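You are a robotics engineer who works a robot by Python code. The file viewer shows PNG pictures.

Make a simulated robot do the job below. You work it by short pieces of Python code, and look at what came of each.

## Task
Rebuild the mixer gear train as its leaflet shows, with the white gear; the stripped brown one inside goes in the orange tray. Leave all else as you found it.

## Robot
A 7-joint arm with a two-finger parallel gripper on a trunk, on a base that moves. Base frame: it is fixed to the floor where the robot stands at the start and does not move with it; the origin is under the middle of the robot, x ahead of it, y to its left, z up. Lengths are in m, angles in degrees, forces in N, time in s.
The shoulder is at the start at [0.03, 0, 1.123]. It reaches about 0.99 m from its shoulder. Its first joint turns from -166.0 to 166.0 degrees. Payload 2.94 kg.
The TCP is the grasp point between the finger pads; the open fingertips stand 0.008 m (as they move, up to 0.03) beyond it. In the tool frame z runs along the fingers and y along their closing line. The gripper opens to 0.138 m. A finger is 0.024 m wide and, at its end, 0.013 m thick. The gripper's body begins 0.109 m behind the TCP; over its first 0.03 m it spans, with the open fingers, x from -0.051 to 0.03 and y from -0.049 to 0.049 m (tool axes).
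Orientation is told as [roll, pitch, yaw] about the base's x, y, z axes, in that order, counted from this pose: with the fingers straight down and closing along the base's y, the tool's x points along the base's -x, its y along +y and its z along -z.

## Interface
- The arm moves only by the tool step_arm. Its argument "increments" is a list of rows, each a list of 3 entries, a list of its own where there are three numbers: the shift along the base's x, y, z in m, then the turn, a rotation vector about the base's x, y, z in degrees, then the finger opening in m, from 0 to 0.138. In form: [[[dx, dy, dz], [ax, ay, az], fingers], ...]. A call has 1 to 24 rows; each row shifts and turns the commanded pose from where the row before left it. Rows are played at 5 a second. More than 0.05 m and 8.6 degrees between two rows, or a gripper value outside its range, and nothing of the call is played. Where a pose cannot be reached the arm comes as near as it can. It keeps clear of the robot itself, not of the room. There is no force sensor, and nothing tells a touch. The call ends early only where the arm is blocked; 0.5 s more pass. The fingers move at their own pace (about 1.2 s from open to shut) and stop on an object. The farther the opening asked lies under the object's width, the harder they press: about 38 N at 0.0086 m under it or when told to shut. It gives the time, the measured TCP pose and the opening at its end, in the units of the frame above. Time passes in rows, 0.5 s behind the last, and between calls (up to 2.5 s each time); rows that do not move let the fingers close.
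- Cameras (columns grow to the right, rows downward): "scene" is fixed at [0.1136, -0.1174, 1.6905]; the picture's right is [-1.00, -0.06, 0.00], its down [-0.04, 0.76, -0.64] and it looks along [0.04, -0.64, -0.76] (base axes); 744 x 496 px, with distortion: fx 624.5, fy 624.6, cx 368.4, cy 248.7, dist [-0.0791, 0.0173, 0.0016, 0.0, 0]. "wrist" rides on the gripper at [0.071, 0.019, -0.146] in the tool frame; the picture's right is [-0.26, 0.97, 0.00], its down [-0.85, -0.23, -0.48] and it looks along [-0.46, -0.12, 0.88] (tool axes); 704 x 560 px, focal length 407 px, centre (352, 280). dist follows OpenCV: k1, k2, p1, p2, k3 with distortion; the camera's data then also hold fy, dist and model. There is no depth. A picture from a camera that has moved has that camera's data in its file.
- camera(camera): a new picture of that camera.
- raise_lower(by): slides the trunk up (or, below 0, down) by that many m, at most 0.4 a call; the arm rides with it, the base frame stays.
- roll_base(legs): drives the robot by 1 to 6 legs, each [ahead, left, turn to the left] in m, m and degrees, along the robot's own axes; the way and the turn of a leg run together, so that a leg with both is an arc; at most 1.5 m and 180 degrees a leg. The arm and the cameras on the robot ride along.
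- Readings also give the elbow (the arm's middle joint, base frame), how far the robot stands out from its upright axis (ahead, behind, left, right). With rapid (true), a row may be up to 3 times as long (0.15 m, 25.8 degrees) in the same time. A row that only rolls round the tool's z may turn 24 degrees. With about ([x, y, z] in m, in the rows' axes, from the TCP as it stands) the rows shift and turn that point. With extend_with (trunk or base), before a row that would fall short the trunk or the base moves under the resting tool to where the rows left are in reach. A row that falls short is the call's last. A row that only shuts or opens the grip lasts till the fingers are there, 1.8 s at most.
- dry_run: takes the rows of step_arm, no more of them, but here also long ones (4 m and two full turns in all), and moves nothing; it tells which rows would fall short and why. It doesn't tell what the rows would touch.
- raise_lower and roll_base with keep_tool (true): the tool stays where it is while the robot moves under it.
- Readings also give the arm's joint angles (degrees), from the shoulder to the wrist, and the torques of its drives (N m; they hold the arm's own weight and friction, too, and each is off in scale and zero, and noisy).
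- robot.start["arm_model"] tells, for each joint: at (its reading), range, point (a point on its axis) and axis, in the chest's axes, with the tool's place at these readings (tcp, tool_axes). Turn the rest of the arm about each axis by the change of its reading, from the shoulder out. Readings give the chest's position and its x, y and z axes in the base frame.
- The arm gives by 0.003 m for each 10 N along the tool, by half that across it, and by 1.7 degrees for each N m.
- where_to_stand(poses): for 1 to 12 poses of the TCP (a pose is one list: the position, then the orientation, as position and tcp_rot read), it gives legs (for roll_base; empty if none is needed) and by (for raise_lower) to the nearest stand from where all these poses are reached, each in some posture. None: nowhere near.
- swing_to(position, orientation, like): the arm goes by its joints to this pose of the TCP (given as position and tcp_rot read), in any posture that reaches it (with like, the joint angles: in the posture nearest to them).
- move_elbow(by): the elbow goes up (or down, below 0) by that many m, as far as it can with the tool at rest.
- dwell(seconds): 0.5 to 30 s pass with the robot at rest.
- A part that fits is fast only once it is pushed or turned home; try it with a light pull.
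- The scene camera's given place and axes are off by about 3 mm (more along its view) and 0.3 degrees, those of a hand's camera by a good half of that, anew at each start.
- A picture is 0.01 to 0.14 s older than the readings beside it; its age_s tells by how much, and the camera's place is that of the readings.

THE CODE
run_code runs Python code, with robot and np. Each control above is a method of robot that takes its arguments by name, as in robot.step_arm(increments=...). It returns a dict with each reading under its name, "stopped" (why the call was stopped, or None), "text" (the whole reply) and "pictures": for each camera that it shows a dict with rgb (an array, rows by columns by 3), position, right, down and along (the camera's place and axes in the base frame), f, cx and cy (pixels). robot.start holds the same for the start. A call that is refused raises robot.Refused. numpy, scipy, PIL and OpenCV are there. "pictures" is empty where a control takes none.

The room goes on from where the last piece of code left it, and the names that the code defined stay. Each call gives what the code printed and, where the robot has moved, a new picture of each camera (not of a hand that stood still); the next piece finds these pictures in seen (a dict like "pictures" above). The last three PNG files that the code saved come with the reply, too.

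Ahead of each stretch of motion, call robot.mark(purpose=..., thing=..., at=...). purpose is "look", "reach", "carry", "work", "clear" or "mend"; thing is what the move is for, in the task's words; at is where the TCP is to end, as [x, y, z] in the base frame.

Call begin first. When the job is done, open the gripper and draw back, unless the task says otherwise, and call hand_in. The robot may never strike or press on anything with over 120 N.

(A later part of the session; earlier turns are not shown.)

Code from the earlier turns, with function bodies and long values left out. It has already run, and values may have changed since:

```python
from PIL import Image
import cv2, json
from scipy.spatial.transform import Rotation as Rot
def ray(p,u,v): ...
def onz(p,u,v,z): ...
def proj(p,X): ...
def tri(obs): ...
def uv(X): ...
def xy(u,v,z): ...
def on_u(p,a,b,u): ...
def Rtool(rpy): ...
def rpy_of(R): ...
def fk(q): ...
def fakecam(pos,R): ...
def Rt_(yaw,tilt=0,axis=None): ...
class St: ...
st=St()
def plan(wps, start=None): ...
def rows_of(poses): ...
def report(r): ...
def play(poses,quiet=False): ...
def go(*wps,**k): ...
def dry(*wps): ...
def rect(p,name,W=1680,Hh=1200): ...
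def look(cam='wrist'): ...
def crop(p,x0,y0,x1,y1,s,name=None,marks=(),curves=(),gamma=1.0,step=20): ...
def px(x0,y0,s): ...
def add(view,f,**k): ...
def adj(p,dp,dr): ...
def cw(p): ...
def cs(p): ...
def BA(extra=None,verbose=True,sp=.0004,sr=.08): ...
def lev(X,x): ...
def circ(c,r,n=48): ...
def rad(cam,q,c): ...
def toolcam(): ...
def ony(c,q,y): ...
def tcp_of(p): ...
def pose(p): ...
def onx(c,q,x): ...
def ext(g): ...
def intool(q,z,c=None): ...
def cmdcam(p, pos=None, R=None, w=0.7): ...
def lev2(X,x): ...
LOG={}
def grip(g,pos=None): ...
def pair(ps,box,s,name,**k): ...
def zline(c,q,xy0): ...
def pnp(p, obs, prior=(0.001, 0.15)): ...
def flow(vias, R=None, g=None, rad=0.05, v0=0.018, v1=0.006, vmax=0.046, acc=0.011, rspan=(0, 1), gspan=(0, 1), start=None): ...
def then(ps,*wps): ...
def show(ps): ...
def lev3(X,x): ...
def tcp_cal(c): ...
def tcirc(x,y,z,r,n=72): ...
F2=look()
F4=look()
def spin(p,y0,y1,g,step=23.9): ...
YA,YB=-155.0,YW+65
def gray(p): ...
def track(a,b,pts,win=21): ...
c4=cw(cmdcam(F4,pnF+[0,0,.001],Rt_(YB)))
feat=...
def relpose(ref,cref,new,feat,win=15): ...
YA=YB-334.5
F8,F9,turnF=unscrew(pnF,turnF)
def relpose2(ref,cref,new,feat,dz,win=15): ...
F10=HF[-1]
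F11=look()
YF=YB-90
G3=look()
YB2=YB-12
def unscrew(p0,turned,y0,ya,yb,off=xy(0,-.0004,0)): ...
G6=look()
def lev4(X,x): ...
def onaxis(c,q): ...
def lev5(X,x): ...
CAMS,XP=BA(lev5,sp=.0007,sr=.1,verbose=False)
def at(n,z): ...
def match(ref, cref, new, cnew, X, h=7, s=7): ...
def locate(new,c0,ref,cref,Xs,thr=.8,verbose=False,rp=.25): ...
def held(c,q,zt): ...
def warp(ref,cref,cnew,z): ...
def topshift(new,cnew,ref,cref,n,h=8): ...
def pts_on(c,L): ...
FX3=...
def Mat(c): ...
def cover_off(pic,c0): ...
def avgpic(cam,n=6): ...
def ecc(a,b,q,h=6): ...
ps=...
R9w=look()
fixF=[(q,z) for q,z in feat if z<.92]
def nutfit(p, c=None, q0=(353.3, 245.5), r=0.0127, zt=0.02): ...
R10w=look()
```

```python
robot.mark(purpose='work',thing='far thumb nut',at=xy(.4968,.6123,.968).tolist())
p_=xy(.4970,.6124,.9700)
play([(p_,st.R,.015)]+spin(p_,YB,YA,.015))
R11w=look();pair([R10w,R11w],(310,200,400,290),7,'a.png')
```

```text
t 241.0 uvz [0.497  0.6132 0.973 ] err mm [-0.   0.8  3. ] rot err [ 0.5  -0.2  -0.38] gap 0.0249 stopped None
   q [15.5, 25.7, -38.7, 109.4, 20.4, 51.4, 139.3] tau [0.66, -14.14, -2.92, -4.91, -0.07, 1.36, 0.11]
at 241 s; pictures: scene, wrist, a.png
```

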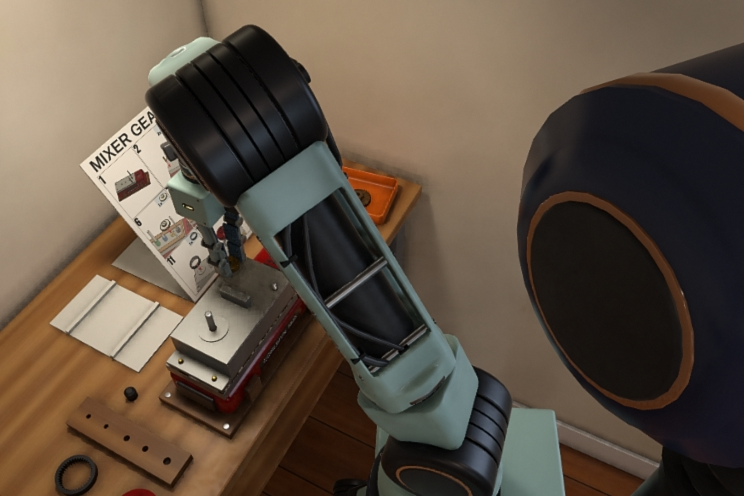

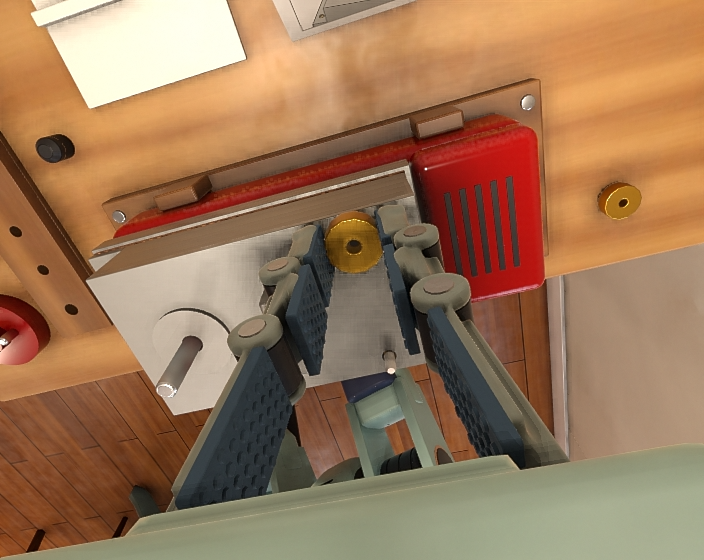

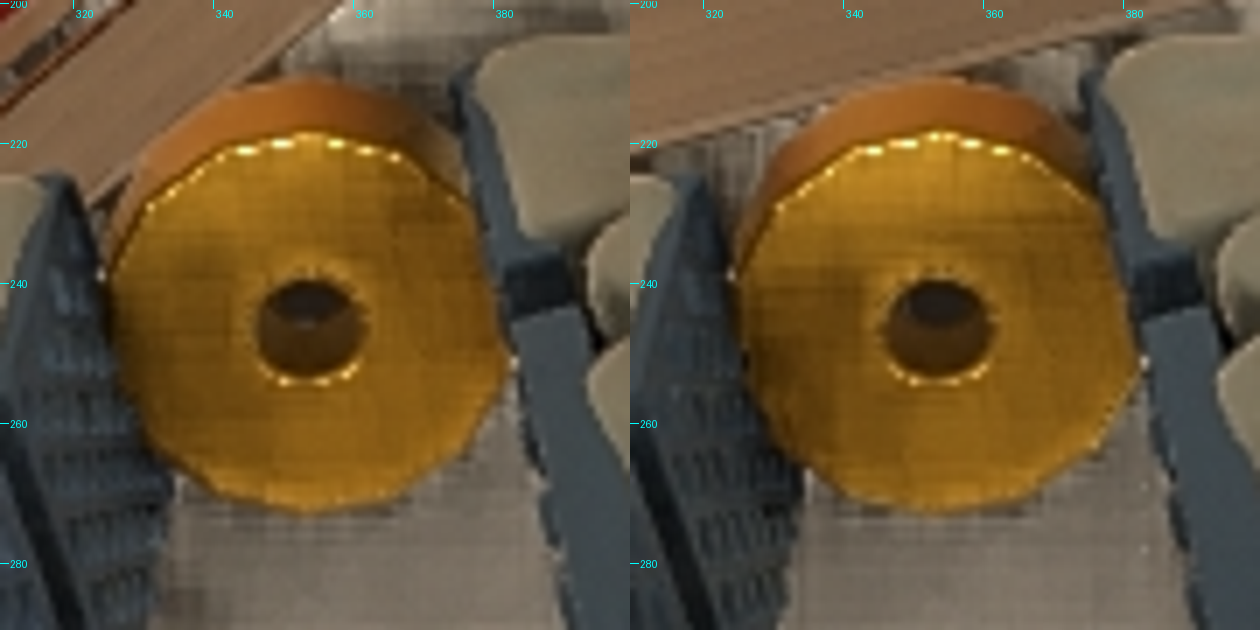

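```python
def regrip(p,y0,y1):
    play([(st.p,st.R,.036),(p,st.R,.036)]+spin(p,y0,y1,.036)+[(p,Rt_(y1),.015)],quiet=True);a=look();print('regrip',uv(st.last['position']),st.last['finger_gap'],st.last['joint torques'][6]);return a
def stroke(p,y0,y1,step=23.9):
    play([(p,st.R,.015)]+spin(p,y0,y1,.015,step));return look()
TF=YB-YA
T2a=regrip(xy(.4968,.6120,.9696),YA,YB);T2b=stroke(xy(.4968,.6122,.9680),YB,YA);TF+=YB-YA
pair([F4,T2a,T2b],(310,200,400,290),6,'a.png')
print(relpose2(F4,c4,T2a,fixF,.002)[:2])
```

```text
regrip [0.4957 0.6117 0.9715] 0.0266 0.08
t 249.0 uvz [0.4963 0.612  0.9709] err mm [-0.5 -0.2  2.9] rot err [ 0.1  -0.1  -0.48] gap 0.0266 stopped None
   q [15.4, 25.9, -39.0, 109.6, 20.6, 51.3, 139.1] tau [-0.05, -14.68, -2.06, -6.31, 0.31, 0.9, 0.03]
(array([-0.458 , -0.4972,  2.6642]), np.float64(0.04248130752223567))
at 249 s; pictures: scene, wrist, a.png
```

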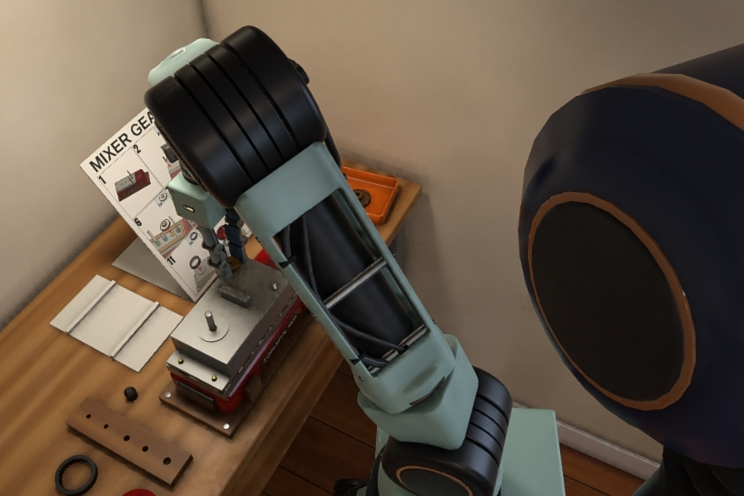

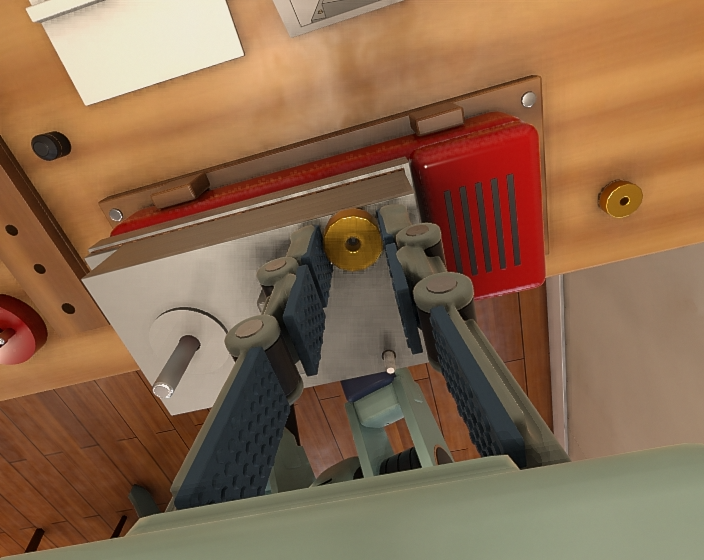

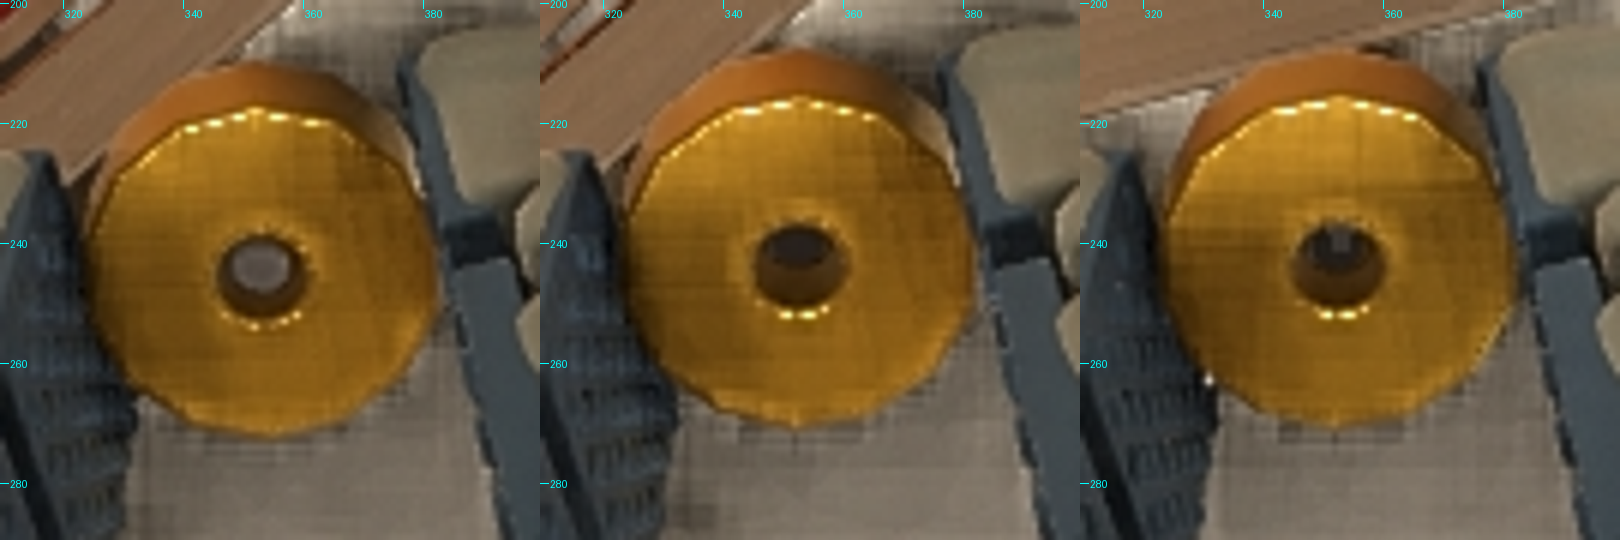

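```python
T3a=regrip(xy(.4970,.6127,.9685),YA,YB);T3b=stroke(xy(.4968,.6124,.9672),YB,YA);TF+=YB-YA
pair([F4,T3a,T3b],(335,228,372,262),14,'a.png')
print(relpose2(F4,c4,T3a,fixF,.001)[:2])
print([ (k,type(v)) for k,v in [('LOG',LOG)]],len(LOG))
```

```text
regrip [0.4973 0.612  0.9703] 0.0258 0.13
t 257.0 uvz [0.4961 0.6127 0.9687] err mm [-0.7  0.3  1.5] rot err [ 0.    0.   -0.38] gap 0.0252 stopped None
   q [16.3, 26.1, -37.9, 109.3, 20.2, 51.3, 139.4] tau [0.07, -15.41, -2.91, -4.64, 0.02, 1.2, 0.1]
(array([0.057 , 0.4971, 1.6869]), np.float64(0.06811463925416028))
[('LOG', <class 'dict'>)] 0
at 257 s; pictures: scene, wrist, a.png
```

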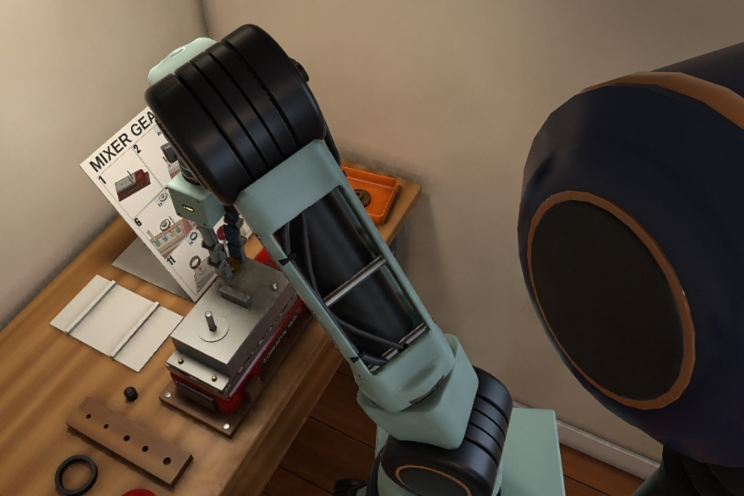

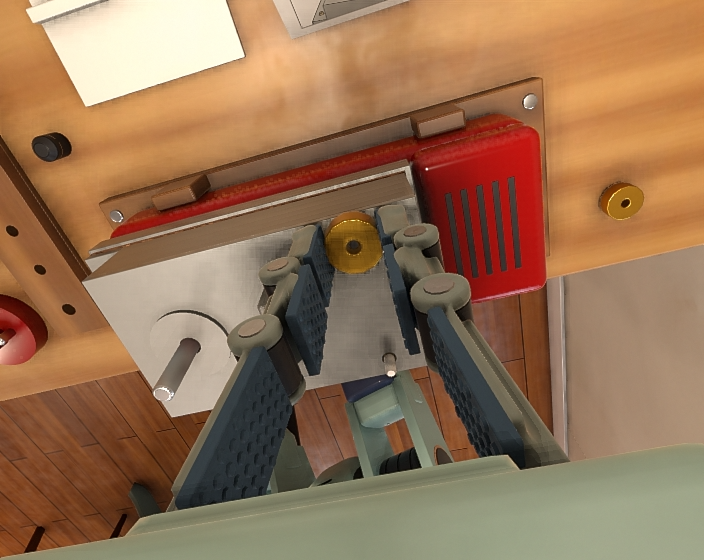

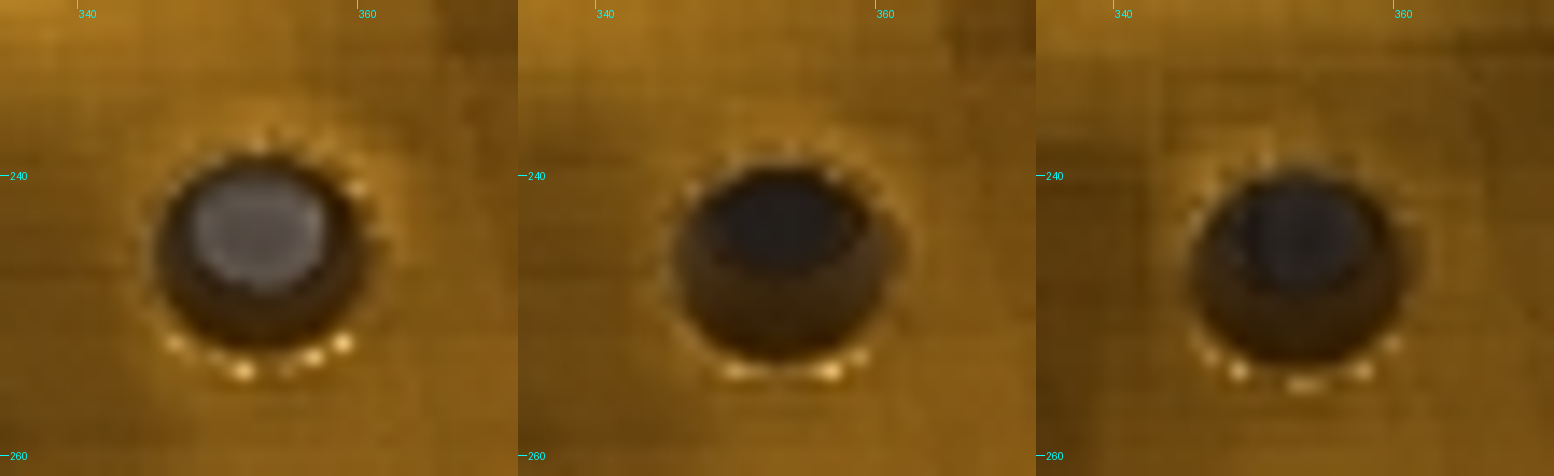

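```python
T4a=regrip(xy(.4969,.6125,.9676),YA,YB);T4b=stroke(xy(.4968,.6124,.9665),YB,YA);TF+=YB-YA
pair([F2,F4,T4b],(335,228,372,262),14,'a.png')
print(relpose2(F4,c4,T4a,fixF,.001)[:2],TF)
```

```text
regrip [0.4962 0.6127 0.9686] 0.0266 0.12
t 265.0 uvz [0.4961 0.6117 0.968 ] err mm [-0.7 -0.7  1.5] rot err [ 0.1   0.1  -0.68] gap 0.0266 stopped None
   q [15.0, 26.6, -39.6, 109.3, 21.5, 51.5, 138.7] tau [-0.13, -14.82, -2.2, -5.32, 0.36, 1.01, 0.1]
(array([0.2538, 0.3483, 0.463 ]), np.float64(0.07660067012671767)) 1338.0
at 265 s; pictures: scene, wrist, a.png
```

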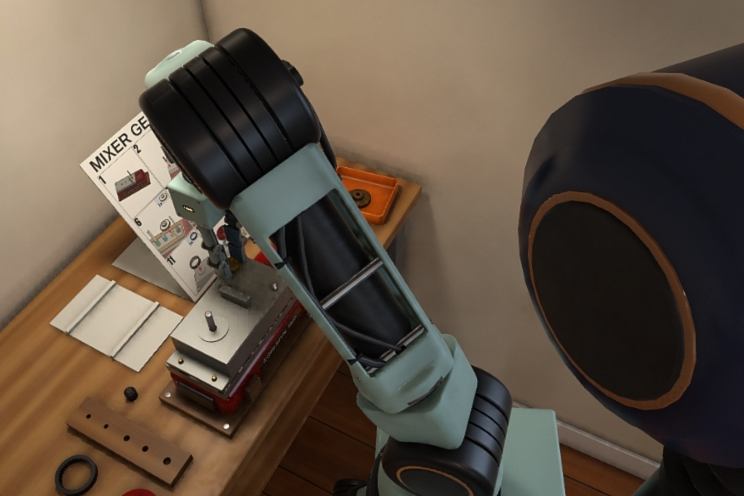

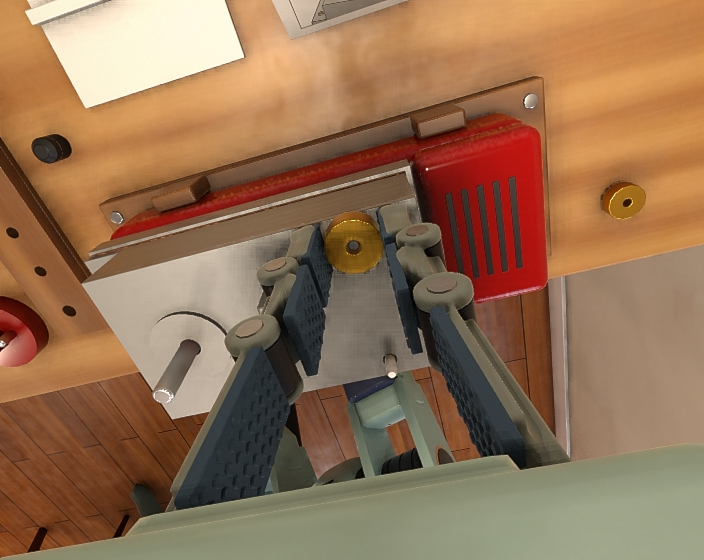

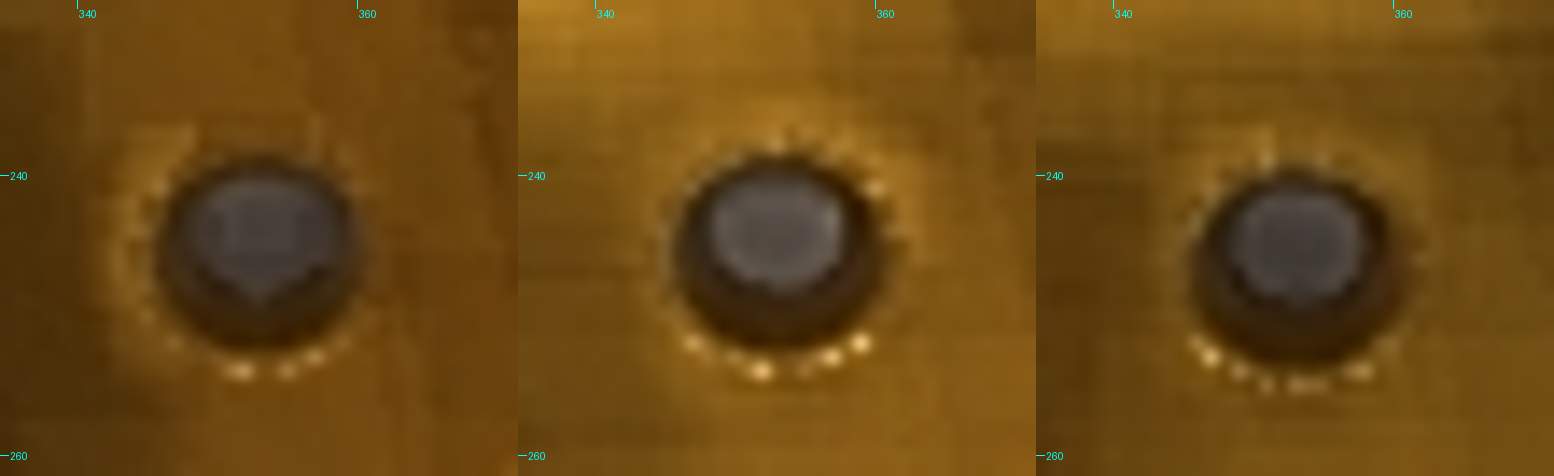

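```python
Y5=YA+13*23.9
T5a=regrip(xy(.4968,.6124,.9668),YA,Y5)
p_=xy(.4968,.6124,.9660);y_=Y5
def tstep(p,y0,d,step=23.9,pre=[]):
    play(pre+spin(p,y0,y0-d,.015,step),quiet=True);r=st.last
    e=np.degrees(Rot.from_matrix(Rtool(r['tcp_rot'])@st.R.T).as_rotvec())[2]
    print('yaw',round(y0-d,1),'err',round(e,2),'tau7',r['joint torques'][6],'gap',r['finger_gap'],'z',r['position'][2],r['stopped']);return y0-d,r['joint torques'][6],e
y_,tq,e=tstep(p_,y_,95,pre=[(p_,st.R,.015)]);TF+=95
n=0
while abs(tq-.1)<.2 and n<3:
    y_,tq,e=tstep(p_,y_,36,18);TF+=36;n+=1
T5b=look();pair([F2,T5a,T5b],(310,200,400,290),6,'a.png');pair([F2,F4,T5b],(335,228,372,262),14,'b.png');print(TF)
```

```text
regrip [0.4958 0.6116 0.9683] 0.0266 0.03
yaw 12.4 err -0.48 tau7 0.15 gap 0.0266 z 0.968 None
yaw -23.6 err 0.02 tau7 0.22 gap 0.0247 z 0.9691 None
yaw -59.6 err 0.22 tau7 0.46 gap 0.0268 z 0.9678 None
1505.0
at 273 s; pictures: scene, wrist, a.png, b.png
```

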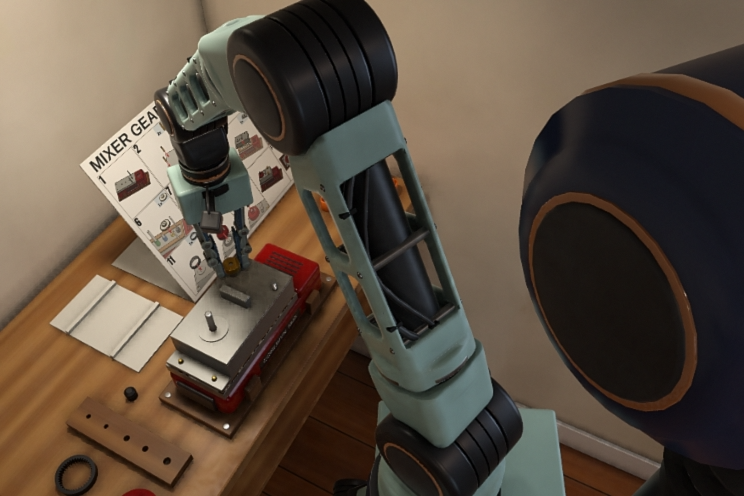

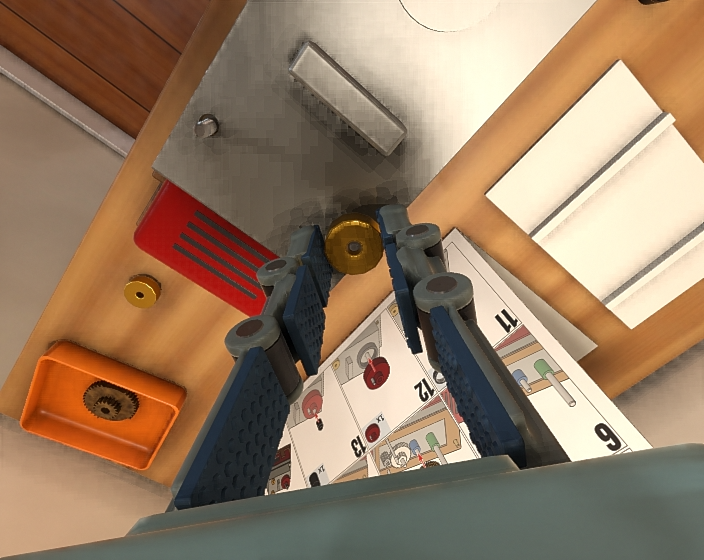

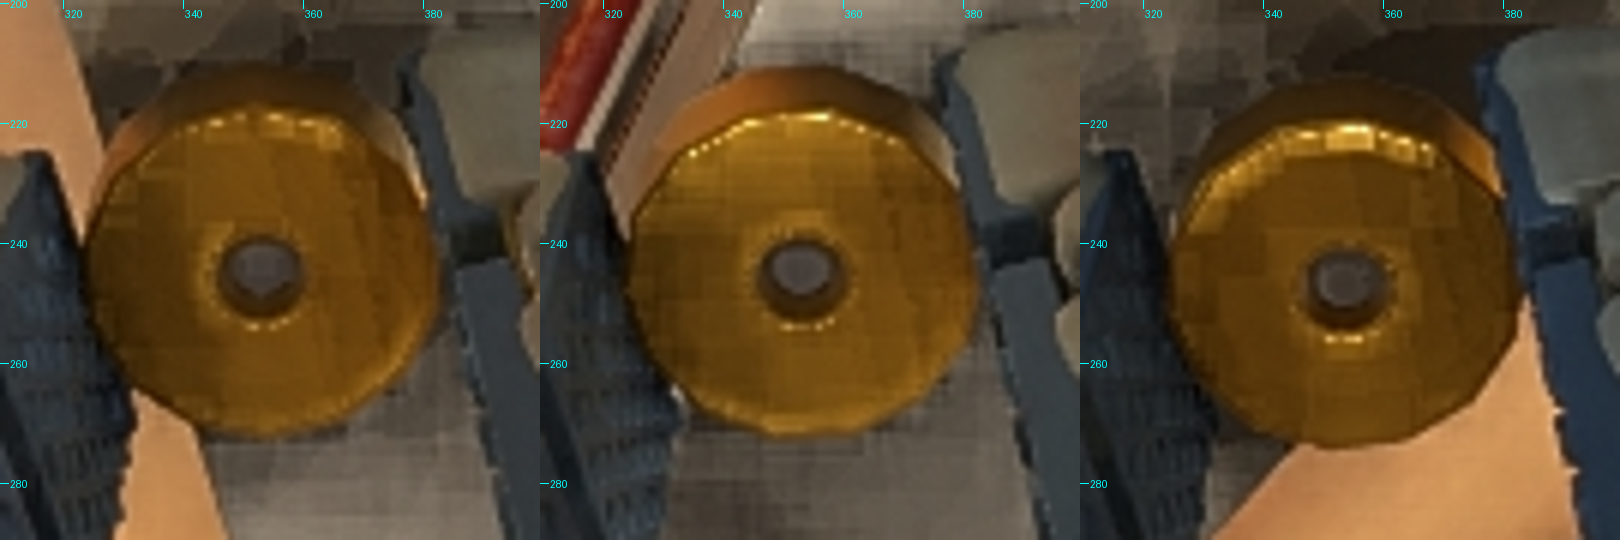

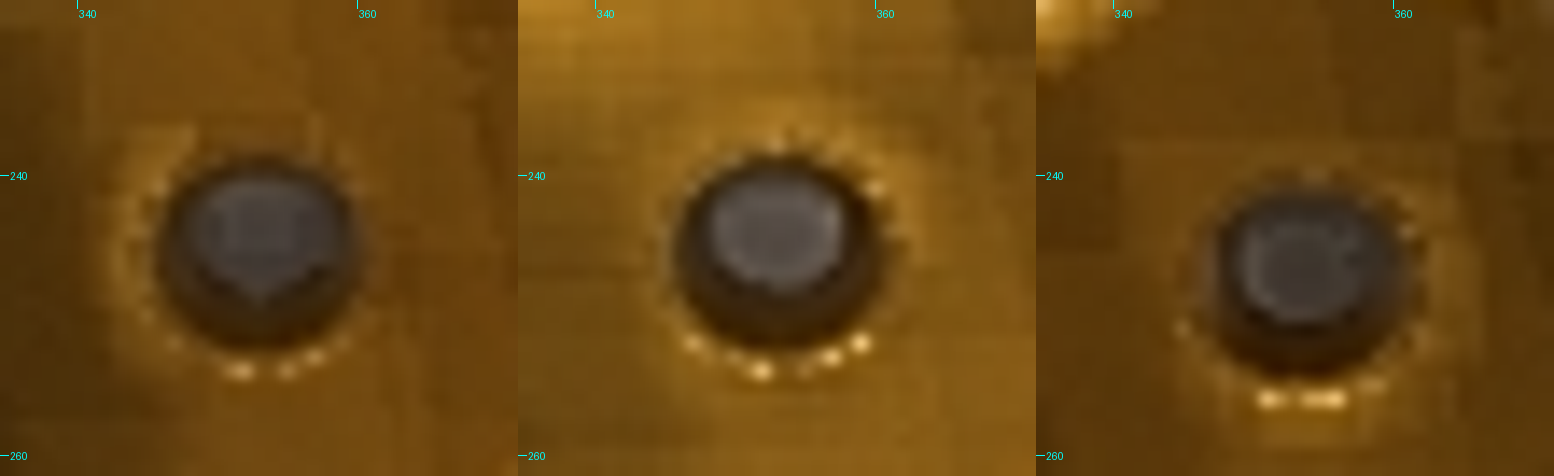

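```python
go((xy(.4968,.6124,.9715),st.R,.015,.003))
T6=look();pair([T5b,T6],(310,200,400,290),6,'a.png')
```

```text
t 273.4 uvz [0.4954 0.6115 0.9678] err mm [-1.4 -0.9 -3.7] rot err [-0.08  0.06  0.12] gap 0.0268 stopped None
   q [40.0, 21.9, -8.5, 109.4, 4.2, 49.1, 8.8] tau [0.38, -22.93, -1.25, -9.82, 0.4, 0.5, 0.37]
at 273 s; pictures: scene, wrist, a.png
```

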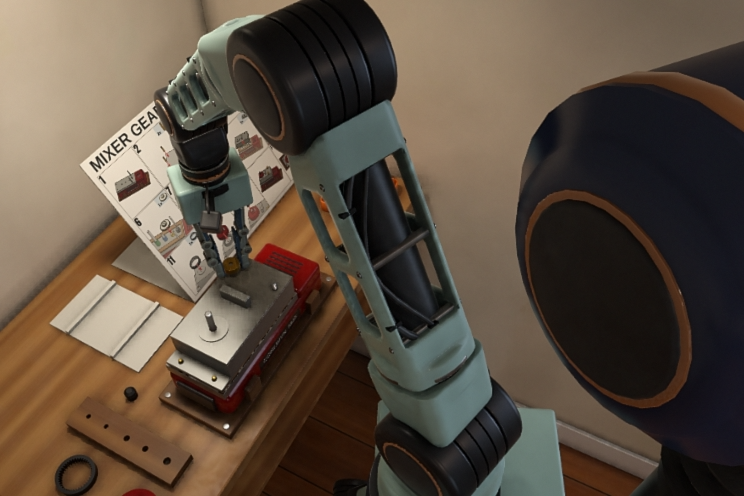

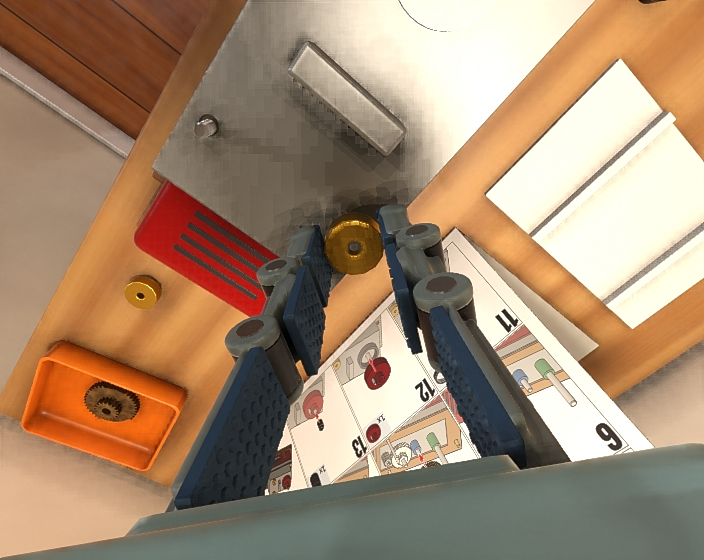

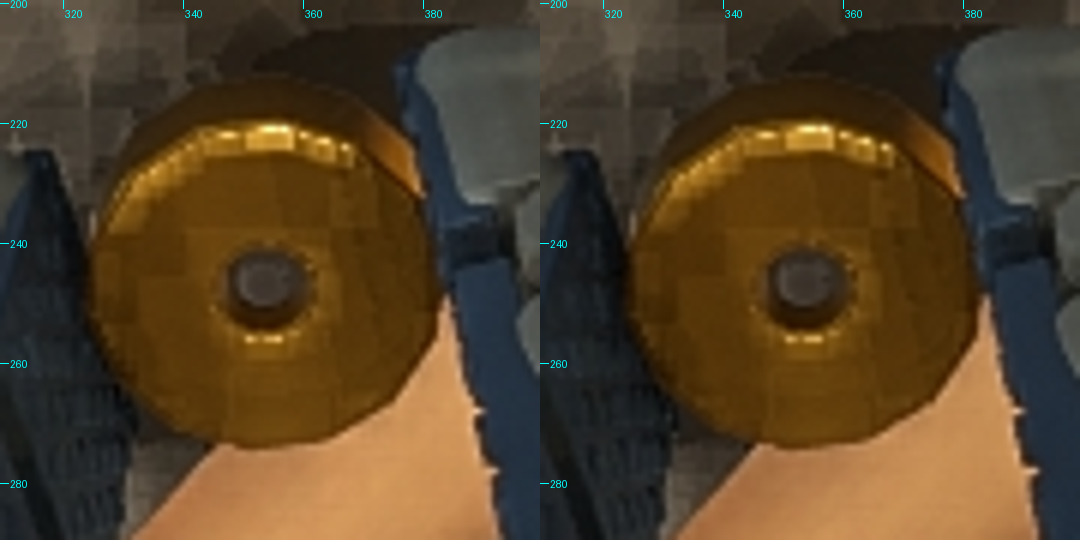

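```python
robot.mark(purpose='clear',thing='far thumb nut',at=xy(.4968,.6124,.99).tolist())
play([(st.p,st.R,.04)],quiet=True)
robot.mark(purpose='reach',thing='near thumb nut',at=xy(.6903,.5376,.8356).tolist())
ps=flow([(.4968,.6124,1.015),(.6903,.5376,1.0),(.6903,.5376,.8356)],R=Rt_(YF),g=.04,rad=[.025,.07],rspan=(.08,.85),v0=.010)
print(len(ps));play(ps)
U1=look();pair([G6,U1],(290,180,430,300),5,'a.png')
```

```text
18
t 278.2 uvz [0.6905 0.5377 0.8362] err mm [0.2 0.1 0.6] rot err [ 0.14 -0.18 -0.08] gap 0.0396 stopped None
   q [74.2, 42.0, 3.9, 101.1, -4.4, 37.0, -108.9] tau [0.39, -20.99, 0.15, -5.69, 0.09, -0.18, 0.11]
at 278 s; pictures: scene, wrist, a.png
```

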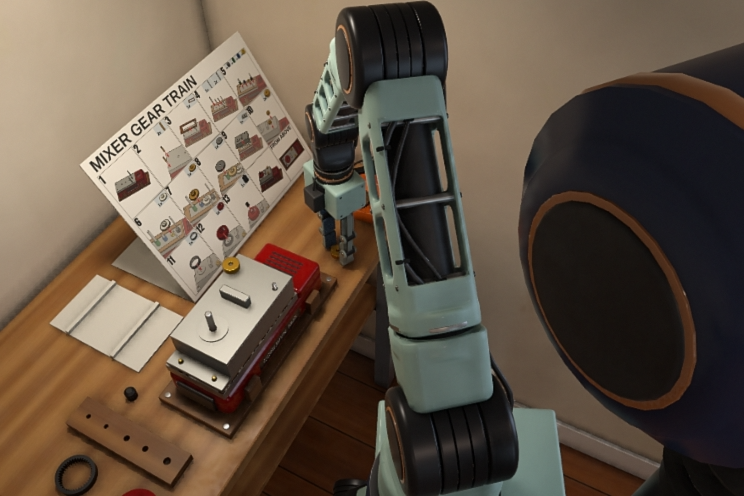

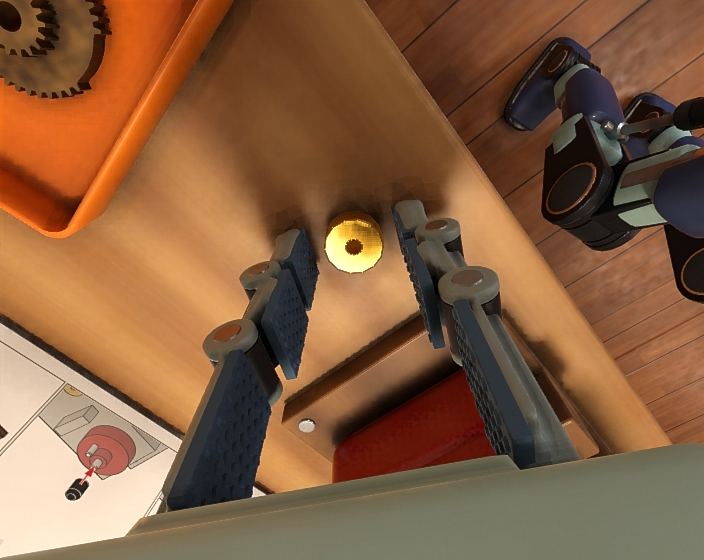

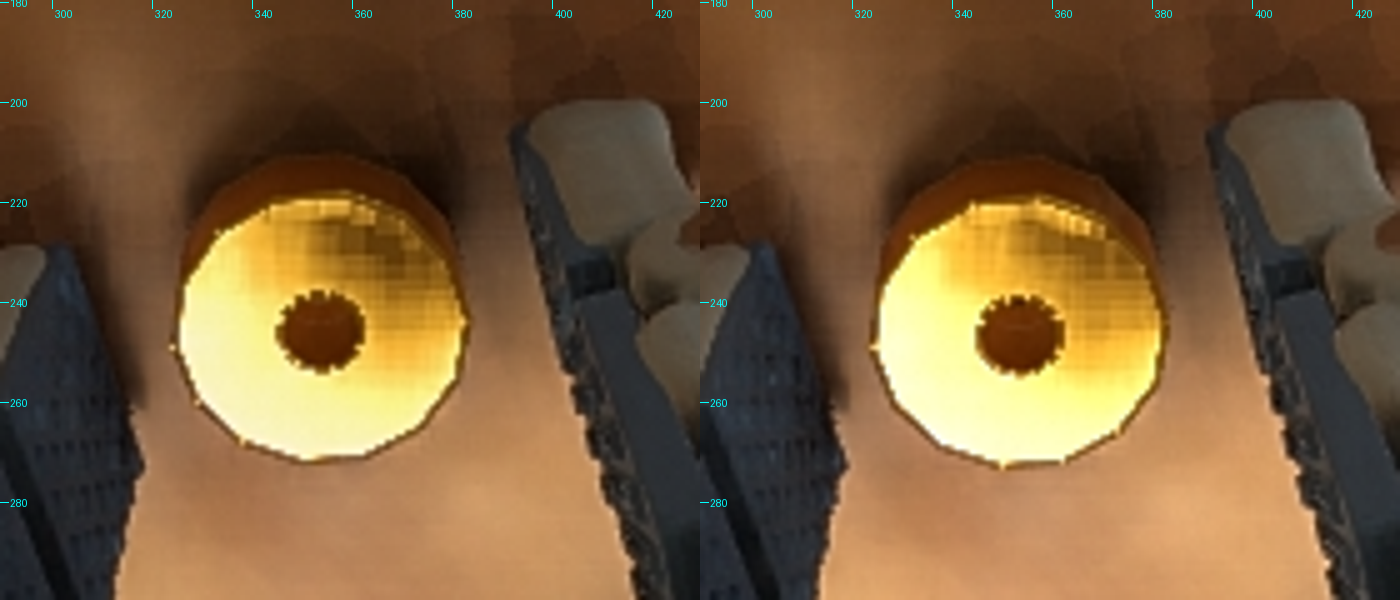

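```python
play([(st.p,st.R,.015)],quiet=True);print(st.last['finger_gap'])
assert .022<st.last['finger_gap']<.028
robot.mark(purpose='carry',thing='near thumb nut',at=xy(.4972,.5346,.985).tolist())
ps=flow([(.6903,.5376,1.012),(.4973,.5345,1.012),(.4973,.5345,.9850)],R=Rt_(YB2),rad=[.07,.025],rspan=(.08,.92),v0=.012,v1=.004)
print(len(ps));play(ps)
U2=look();pair([G3,U2],(310,200,400,290),8,'a.png',curves=[tcirc(*intool((353.1,245.4),.020)[:2],.020,.013),tcirc(*intool((353.1,245.4),.020)[:2],.020,.0034,24)])
print(CAMS.keys(),type(CAMS['G3']))
Image.fromarray(G3['rgb']).save('b.png')
```

```text
0.0248
14
t 282.1 uvz [0.4963 0.5332 0.9876] err mm [-1.  -1.3  2.6] rot err [-0.2  -0.1  -0.08] gap 0.0248 stopped None
   q [76.0, 11.7, 26.7, 121.9, -7.2, 47.9, -164.0] tau [0.12, -11.96, 0.24, -6.96, 0.15, -0.19, 0.1]
dict_keys(['A1', 'G3', 'S0', 'D1', 'E3', 'B1', 'G1', 'I1', 'WL2', 'W0', 'S4', 'H1', 'C3', 'A2']) <class 'dict'>
at 282 s; pictures: scene, wrist, a.png, b.png
```

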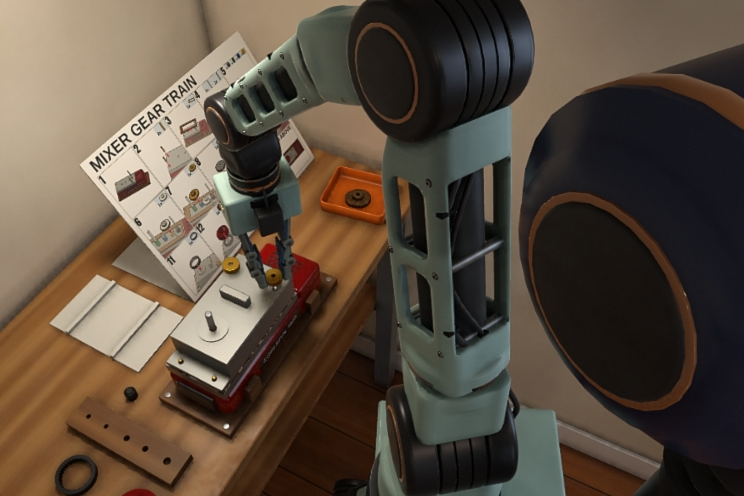

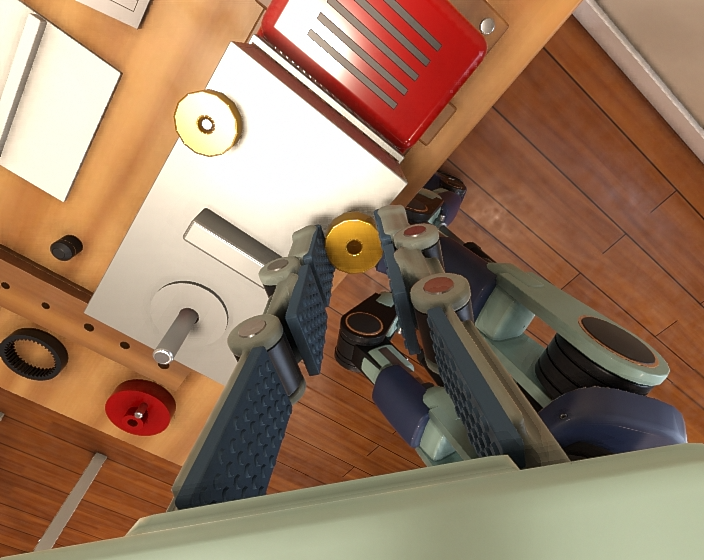

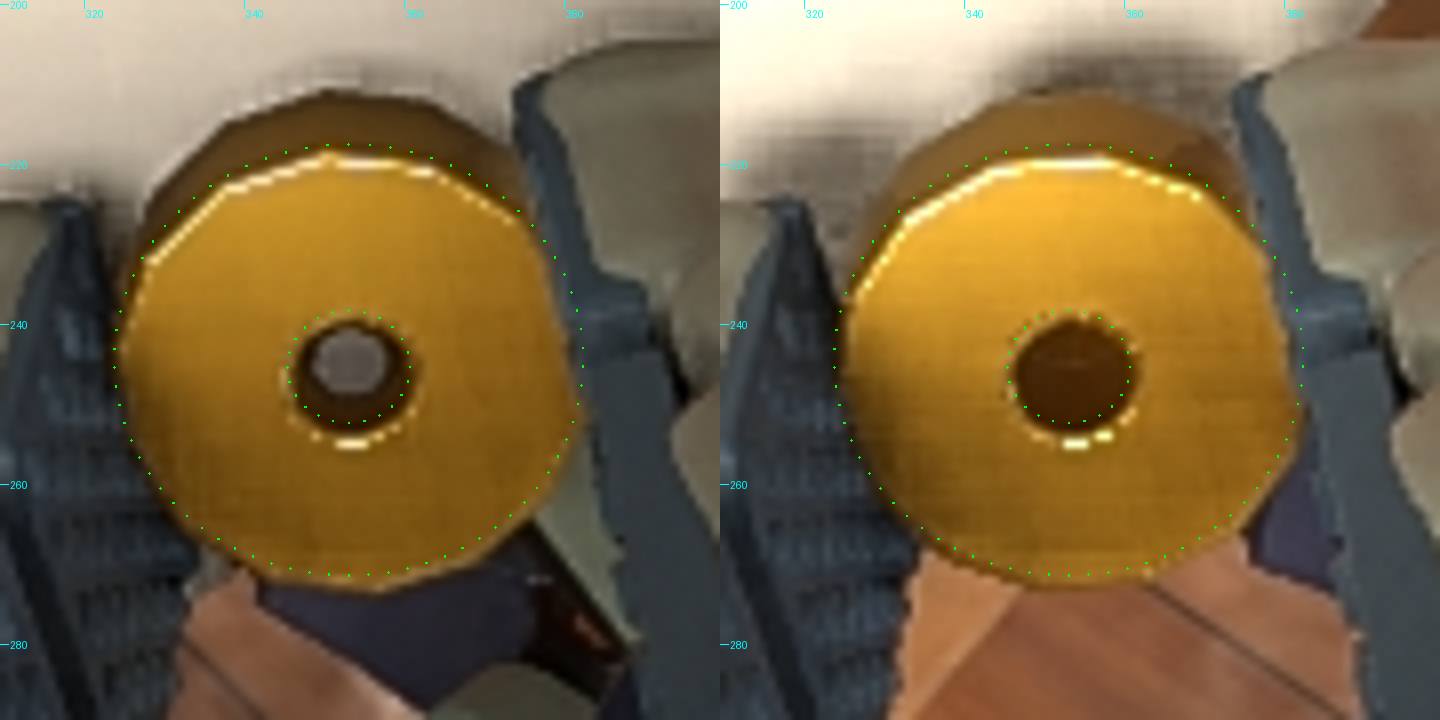

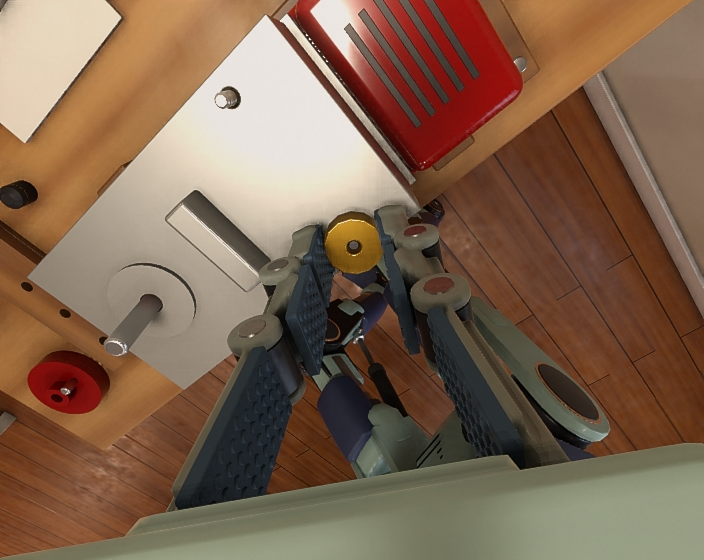

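```python
cG3=CAMS['G3']
names=['cFp','cFm','hFp','hFm','mNp','mFp','mNm','sNp','rk1','rk2','rk3','shaft']
vent=[onz(cG3,*q,z) for q,z in (((347,27),.905),((416,126),.905),((477,76),.905),((433,113),.905),((448,101),.905),((463,88),.905))]
Xs=[XP[n] for n in names]+[onz(cG3,66,392,.832),onz(cG3,12,196,.822)]
c0=cw(cmdcam(U2,w=.6))
for n in names: print(n,uv(XP[n]),proj(cG3,XP[n])[0].round(1),proj(c0,XP[n])[0].round(1),match(G3,cG3,U2,c0,XP[n]))
print([ (np.round(uv(X),4).tolist()) for X in FX3])
cU2=locate(U2,c0,G3,cG3,[XP[n] for n in names]+list(FX3),thr=.7,verbose=True)
print(uv(tcp_cal(cG3)[0]),uv(tcp_cal(cU2)[0]))
print('nut on stud',uv(held(cG3,(353.4,246.4),.020)),'now',uv(held(cU2,(353.9,246.4),.020)))
```

```text
cFp [0.5281 0.6235 0.9326] [265.3  13.8] [230.2  41.3] (array([230.3594,  40.7429]), np.float32(0.9177953))
cFm [0.3559 0.6224 0.9326] [ 26.8 276.5] [ 83.4 313.5] (array([ 83.4742, 311.9476]), np.float32(0.82750803))
hFp [0.4564 0.5964 0.9524] [181.2 203.2] [193.2 222.4] (array([193.5441, 221.4856]), np.float32(0.92129445))
hFm [0.4454 0.5961 0.9524] [164.7 220.1] [182.8 240.1] (array([183.0142, 238.7513]), np.float32(0.8939715))
mNp [0.4458 0.7032 0.8053] [121.7  17.4] [121.   73.8] (array([120.5603,  73.0381]), np.float32(0.9479921))
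mFp [0.4445 0.9034 0.8054] [-250.4 -377.9] [-215.8 -165.7] None
mNm [0.3265 0.7031 0.8054] [ 24.3 142.2] [ 63.2 201.8] (array([ 62.894, 200.964]), np.float32(0.9668853))
sNp [0.6245 0.5203 0.8181] [519.2  63.5] [488.4  25.2] (array([486.2324,  25.5762]), np.float32(0.5000967))
rk1 [0.2274 0.7121 0.8177] [-65.6 221.9] [  5.4 286. ] None
rk2 [0.2281 0.6775 0.8177] [-20.9 253. ] [ 45.4 305.9] None
rk3 [0.2288 0.6374 0.8177] [ 26.5 286. ] [ 88.9 327.7] (array([ 88.3994, 326.6941]), np.float32(0.90799147))
shaft [0.3936 0.5732 0.9726] [114.  347.4] [162.4 358.6] (array([161.4181, 356.4186]), np.float32(0.86334157))
[[0.3142, 0.5174, 0.8181], [0.6245, 0.5203, 0.8181], [0.2274, 0.7121, 0.8177], [0.2281, 0.6775, 0.8177], [0.2288, 0.6374, 0.8177], [0.2292, 0.6024, 0.8176], [0.23, 0.5626, 0.8177], [0.255, 0.5385, 0.8176], [0.2549, 0.5385, 0.8012], [0.5517, 0.5447, 0.8947], [0.5516, 0.6009, 0.8962], [0.5734, 0.542, 0.8947], [0.5837, 0.5966, 0.8947], [0.595, 0.5973, 0.8947], [0.5808, 0.543, 0.8947], [0.6901, 0.5383, 0.8168], [0.6907, 0.6159, 0.8168], [0.3319, 0.5216, 0.8855], [0.5324, 0.5224, 0.8855], [0.3296, 0.7528, 0.814], [0.328, 0.8598, 0.814]]
located on 13 of 33 median px 0.2 max 1.3
[([230.0, 41.0], np.float64(0.2)), ([84.0, 312.0], np.float64(0.1)), ([194.0, 221.0], np.float64(0.5)), ([183.0, 239.0], np.float64(0.2)), ([121.0, 73.0], np.float64(0.1)), ([63.0, 201.0], np.float64(0.1)), ([88.0, 327.0], np.float64(0.1)), ([162.0, 356.0], np.float64(1.3)), ([88.0, 327.0], np.float64(0.1)), ([124.0, 345.0], np.float64(0.1)), ([399.0, 107.0], np.float64(1.2)), ([314.0, 32.0], np.float64(1.1)), ([403.0, 158.0], np.float64(0.5))]
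[0.4969 0.5349 0.968 ] [0.4969 0.5336 0.9867]
nut on stud [0.497  0.5348 0.948 ] now [0.497  0.5332 0.9667]
at 282 s; pictures: none, as the robot has not moved
```

```python
LN=[XP[n] for n in names if n!='shaft']+list(FX3)
def nutoff():
    p=look();c=locate(p,cw(cmdcam(p,w=.6)),G3,cG3,LN,thr=.7);X=uv(held(c,(353.9,246.4),.020));print(X);return p,X
go((xy(.4973,.5358,.9820),st.R,.015,.002))
U3,X=nutoff();e=np.array([.4970,.5348])-X[:2];print(e)
if np.linalg.norm(e)<.0006:
    q=uv(st.p);go((xy(q[0]+e[0],q[1]+e[1],.9695),st.R,.015,.003));U4,X=nutoff();pair([G3,R10w,U4],(310,200,400,290),6,'a.png')
```

```text
t 283.0 uvz [0.4975 0.5339 0.9834] err mm [ 0.2 -1.9  1.4] rot err [-0.2  -0.1  -0.18] gap 0.0248 stopped None
   q [75.7, 12.3, 26.6, 121.8, -7.6, 47.5, -163.5] tau [0.86, -13.07, 0.33, -6.79, 0.19, -0.2, 0.04]
located on 12 of 32 median px 0.22 max 1.0
[0.4964 0.5357 0.9631]
[ 0.0006 -0.0009]
at 283 s; pictures: scene, wrist
```

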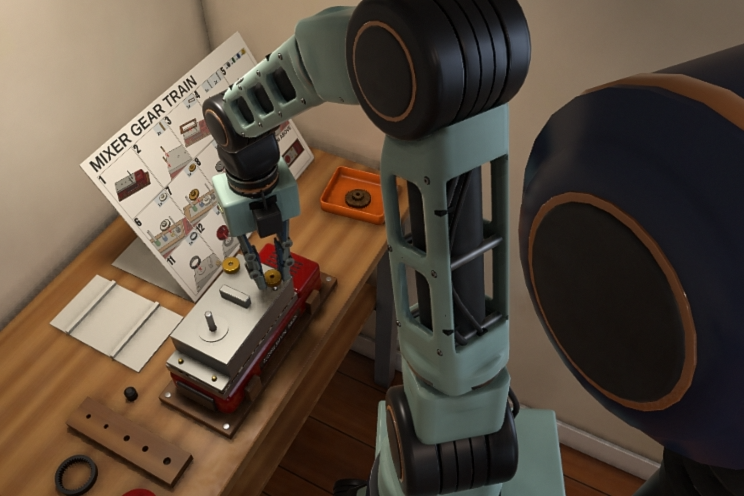

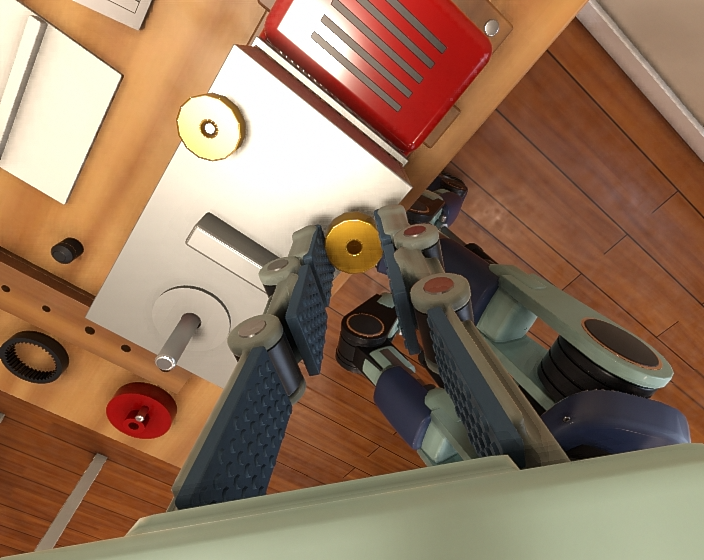

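```python
c=locate(U3,cw(cmdcam(U3,w=.6)),U2,cU2,LN+[onz(cU2,207,124,.946),onz(cU2,488,26,.8181),onz(cU2,138,411,.832)],thr=.8,verbose=True)
print(uv(held(c,(353.9,246.4),.020)),uv(held(cU2,(353.9,246.4),.020)))
for p,cc in ((U2,cU2),(U3,c)):
    t,R=tcp_cal(cc);print(uv(np.degrees(Rot.from_matrix(R@st.R.T).as_rotvec())), uv(held(cc,(353.9,246.4),.020)+R[:,2]*.0152))
t,R=tcp_cal(cG3);print(uv(R[:,2]))
pair([U2,U3],(170,80,260,170),8,'a.png',curves=[proj(c,circ(xy(.4964,.6128,.9461),.0025,16))])
```

```text
located on 19 of 35 median px 0.06 max 0.19
[([234.0, 44.0], np.float64(0.1)), ([85.0, 317.0], np.float64(0.1)), ([196.0, 226.0], np.float64(0.0)), ([186.0, 244.0], np.float64(0.0)), ([122.0, 75.0], np.float64(0.1)), ([63.0, 203.0], np.float64(0.2)), ([491.0, 27.0], np.float64(0.1)), ([46.0, 308.0], np.float64(0.0)), ([89.0, 330.0], np.float64(0.1)), ([491.0, 27.0], np.float64(0.1)), ([46.0, 308.0], np.float64(0.0)), ([89.0, 330.0], np.float64(0.1)), ([125.0, 348.0], np.float64(0.0)), ([402.0, 110.0], np.float64(0.1)), ([317.0, 35.0], np.float64(0.2)), ([408.0, 161.0], np.float64(0.1)), ([210.0, 128.0], np.float64(0.0)), ([492.0, 28.0], np.float64(0.1)), ([139.0, 414.0], np.float64(0.0))]
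[0.4967 0.5355 0.9637] [0.497  0.5332 0.9667]
[-0.2375 -0.0868  0.0184] [0.497  0.5332 0.9515]
[-0.2453 -0.0874 -0.0167] [0.4967 0.5355 0.9485]
[ 0.0018 -0.0005 -1.    ]
at 283 s; pictures: a.png
```

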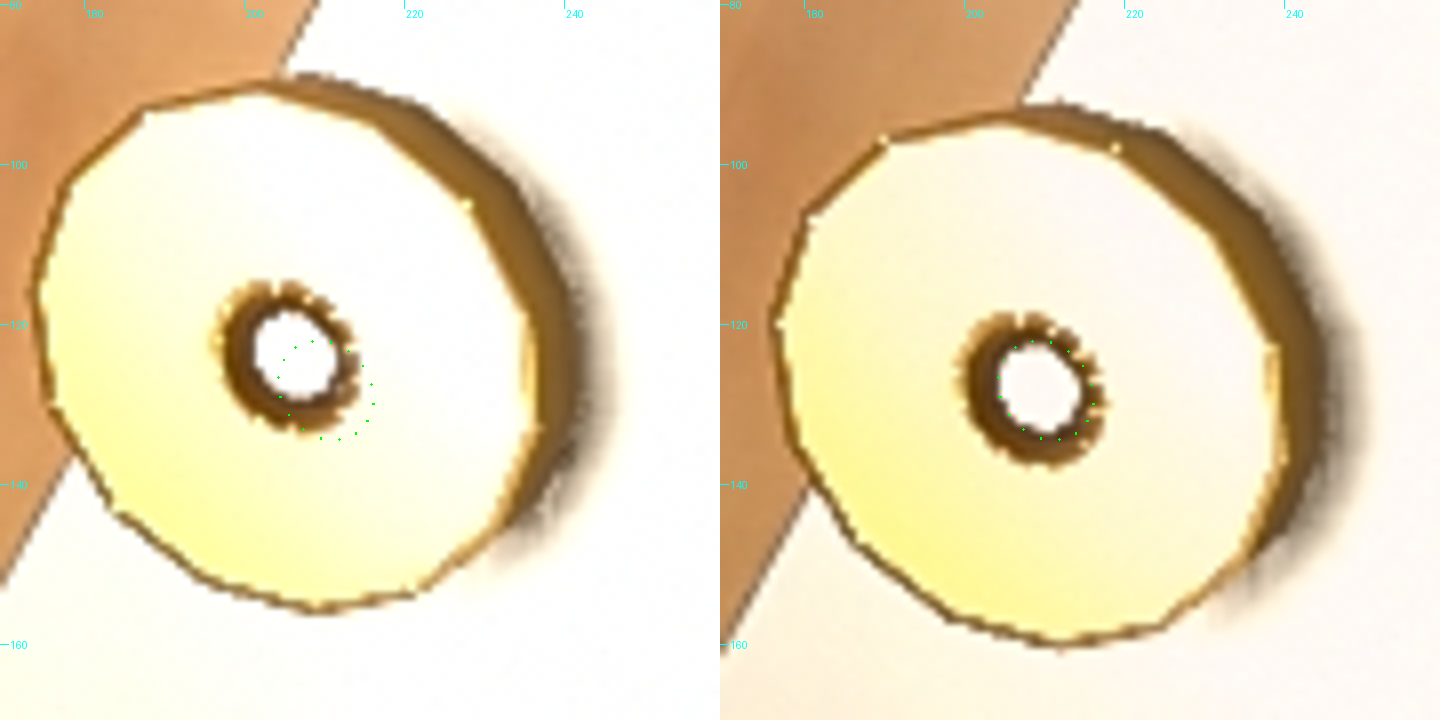

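```python
go((xy(.4976,.5351,.9800),st.R,.015,.002),(xy(.4976,.5351,.9697),st.R,.015,.003))
U4,X=nutoff();pair([G3,R10w,U4],(310,200,400,290),6,'a.png')
```

```text
t 284.3 uvz [0.4974 0.535  0.9735] err mm [-0.2 -0.1  3.8] rot err [-0.12 -0.16 -0.08] gap 0.0248 stopped None
   q [75.3, 13.6, 26.2, 122.5, -8.4, 45.6, -162.9] tau [0.43, -10.24, -0.19, -5.29, -0.15, 0.05, 0.1]
located on 11 of 32 median px 0.21 max 1.16
[0.4969 0.5354 0.9518]
at 284 s; pictures: scene, wrist, a.png
```

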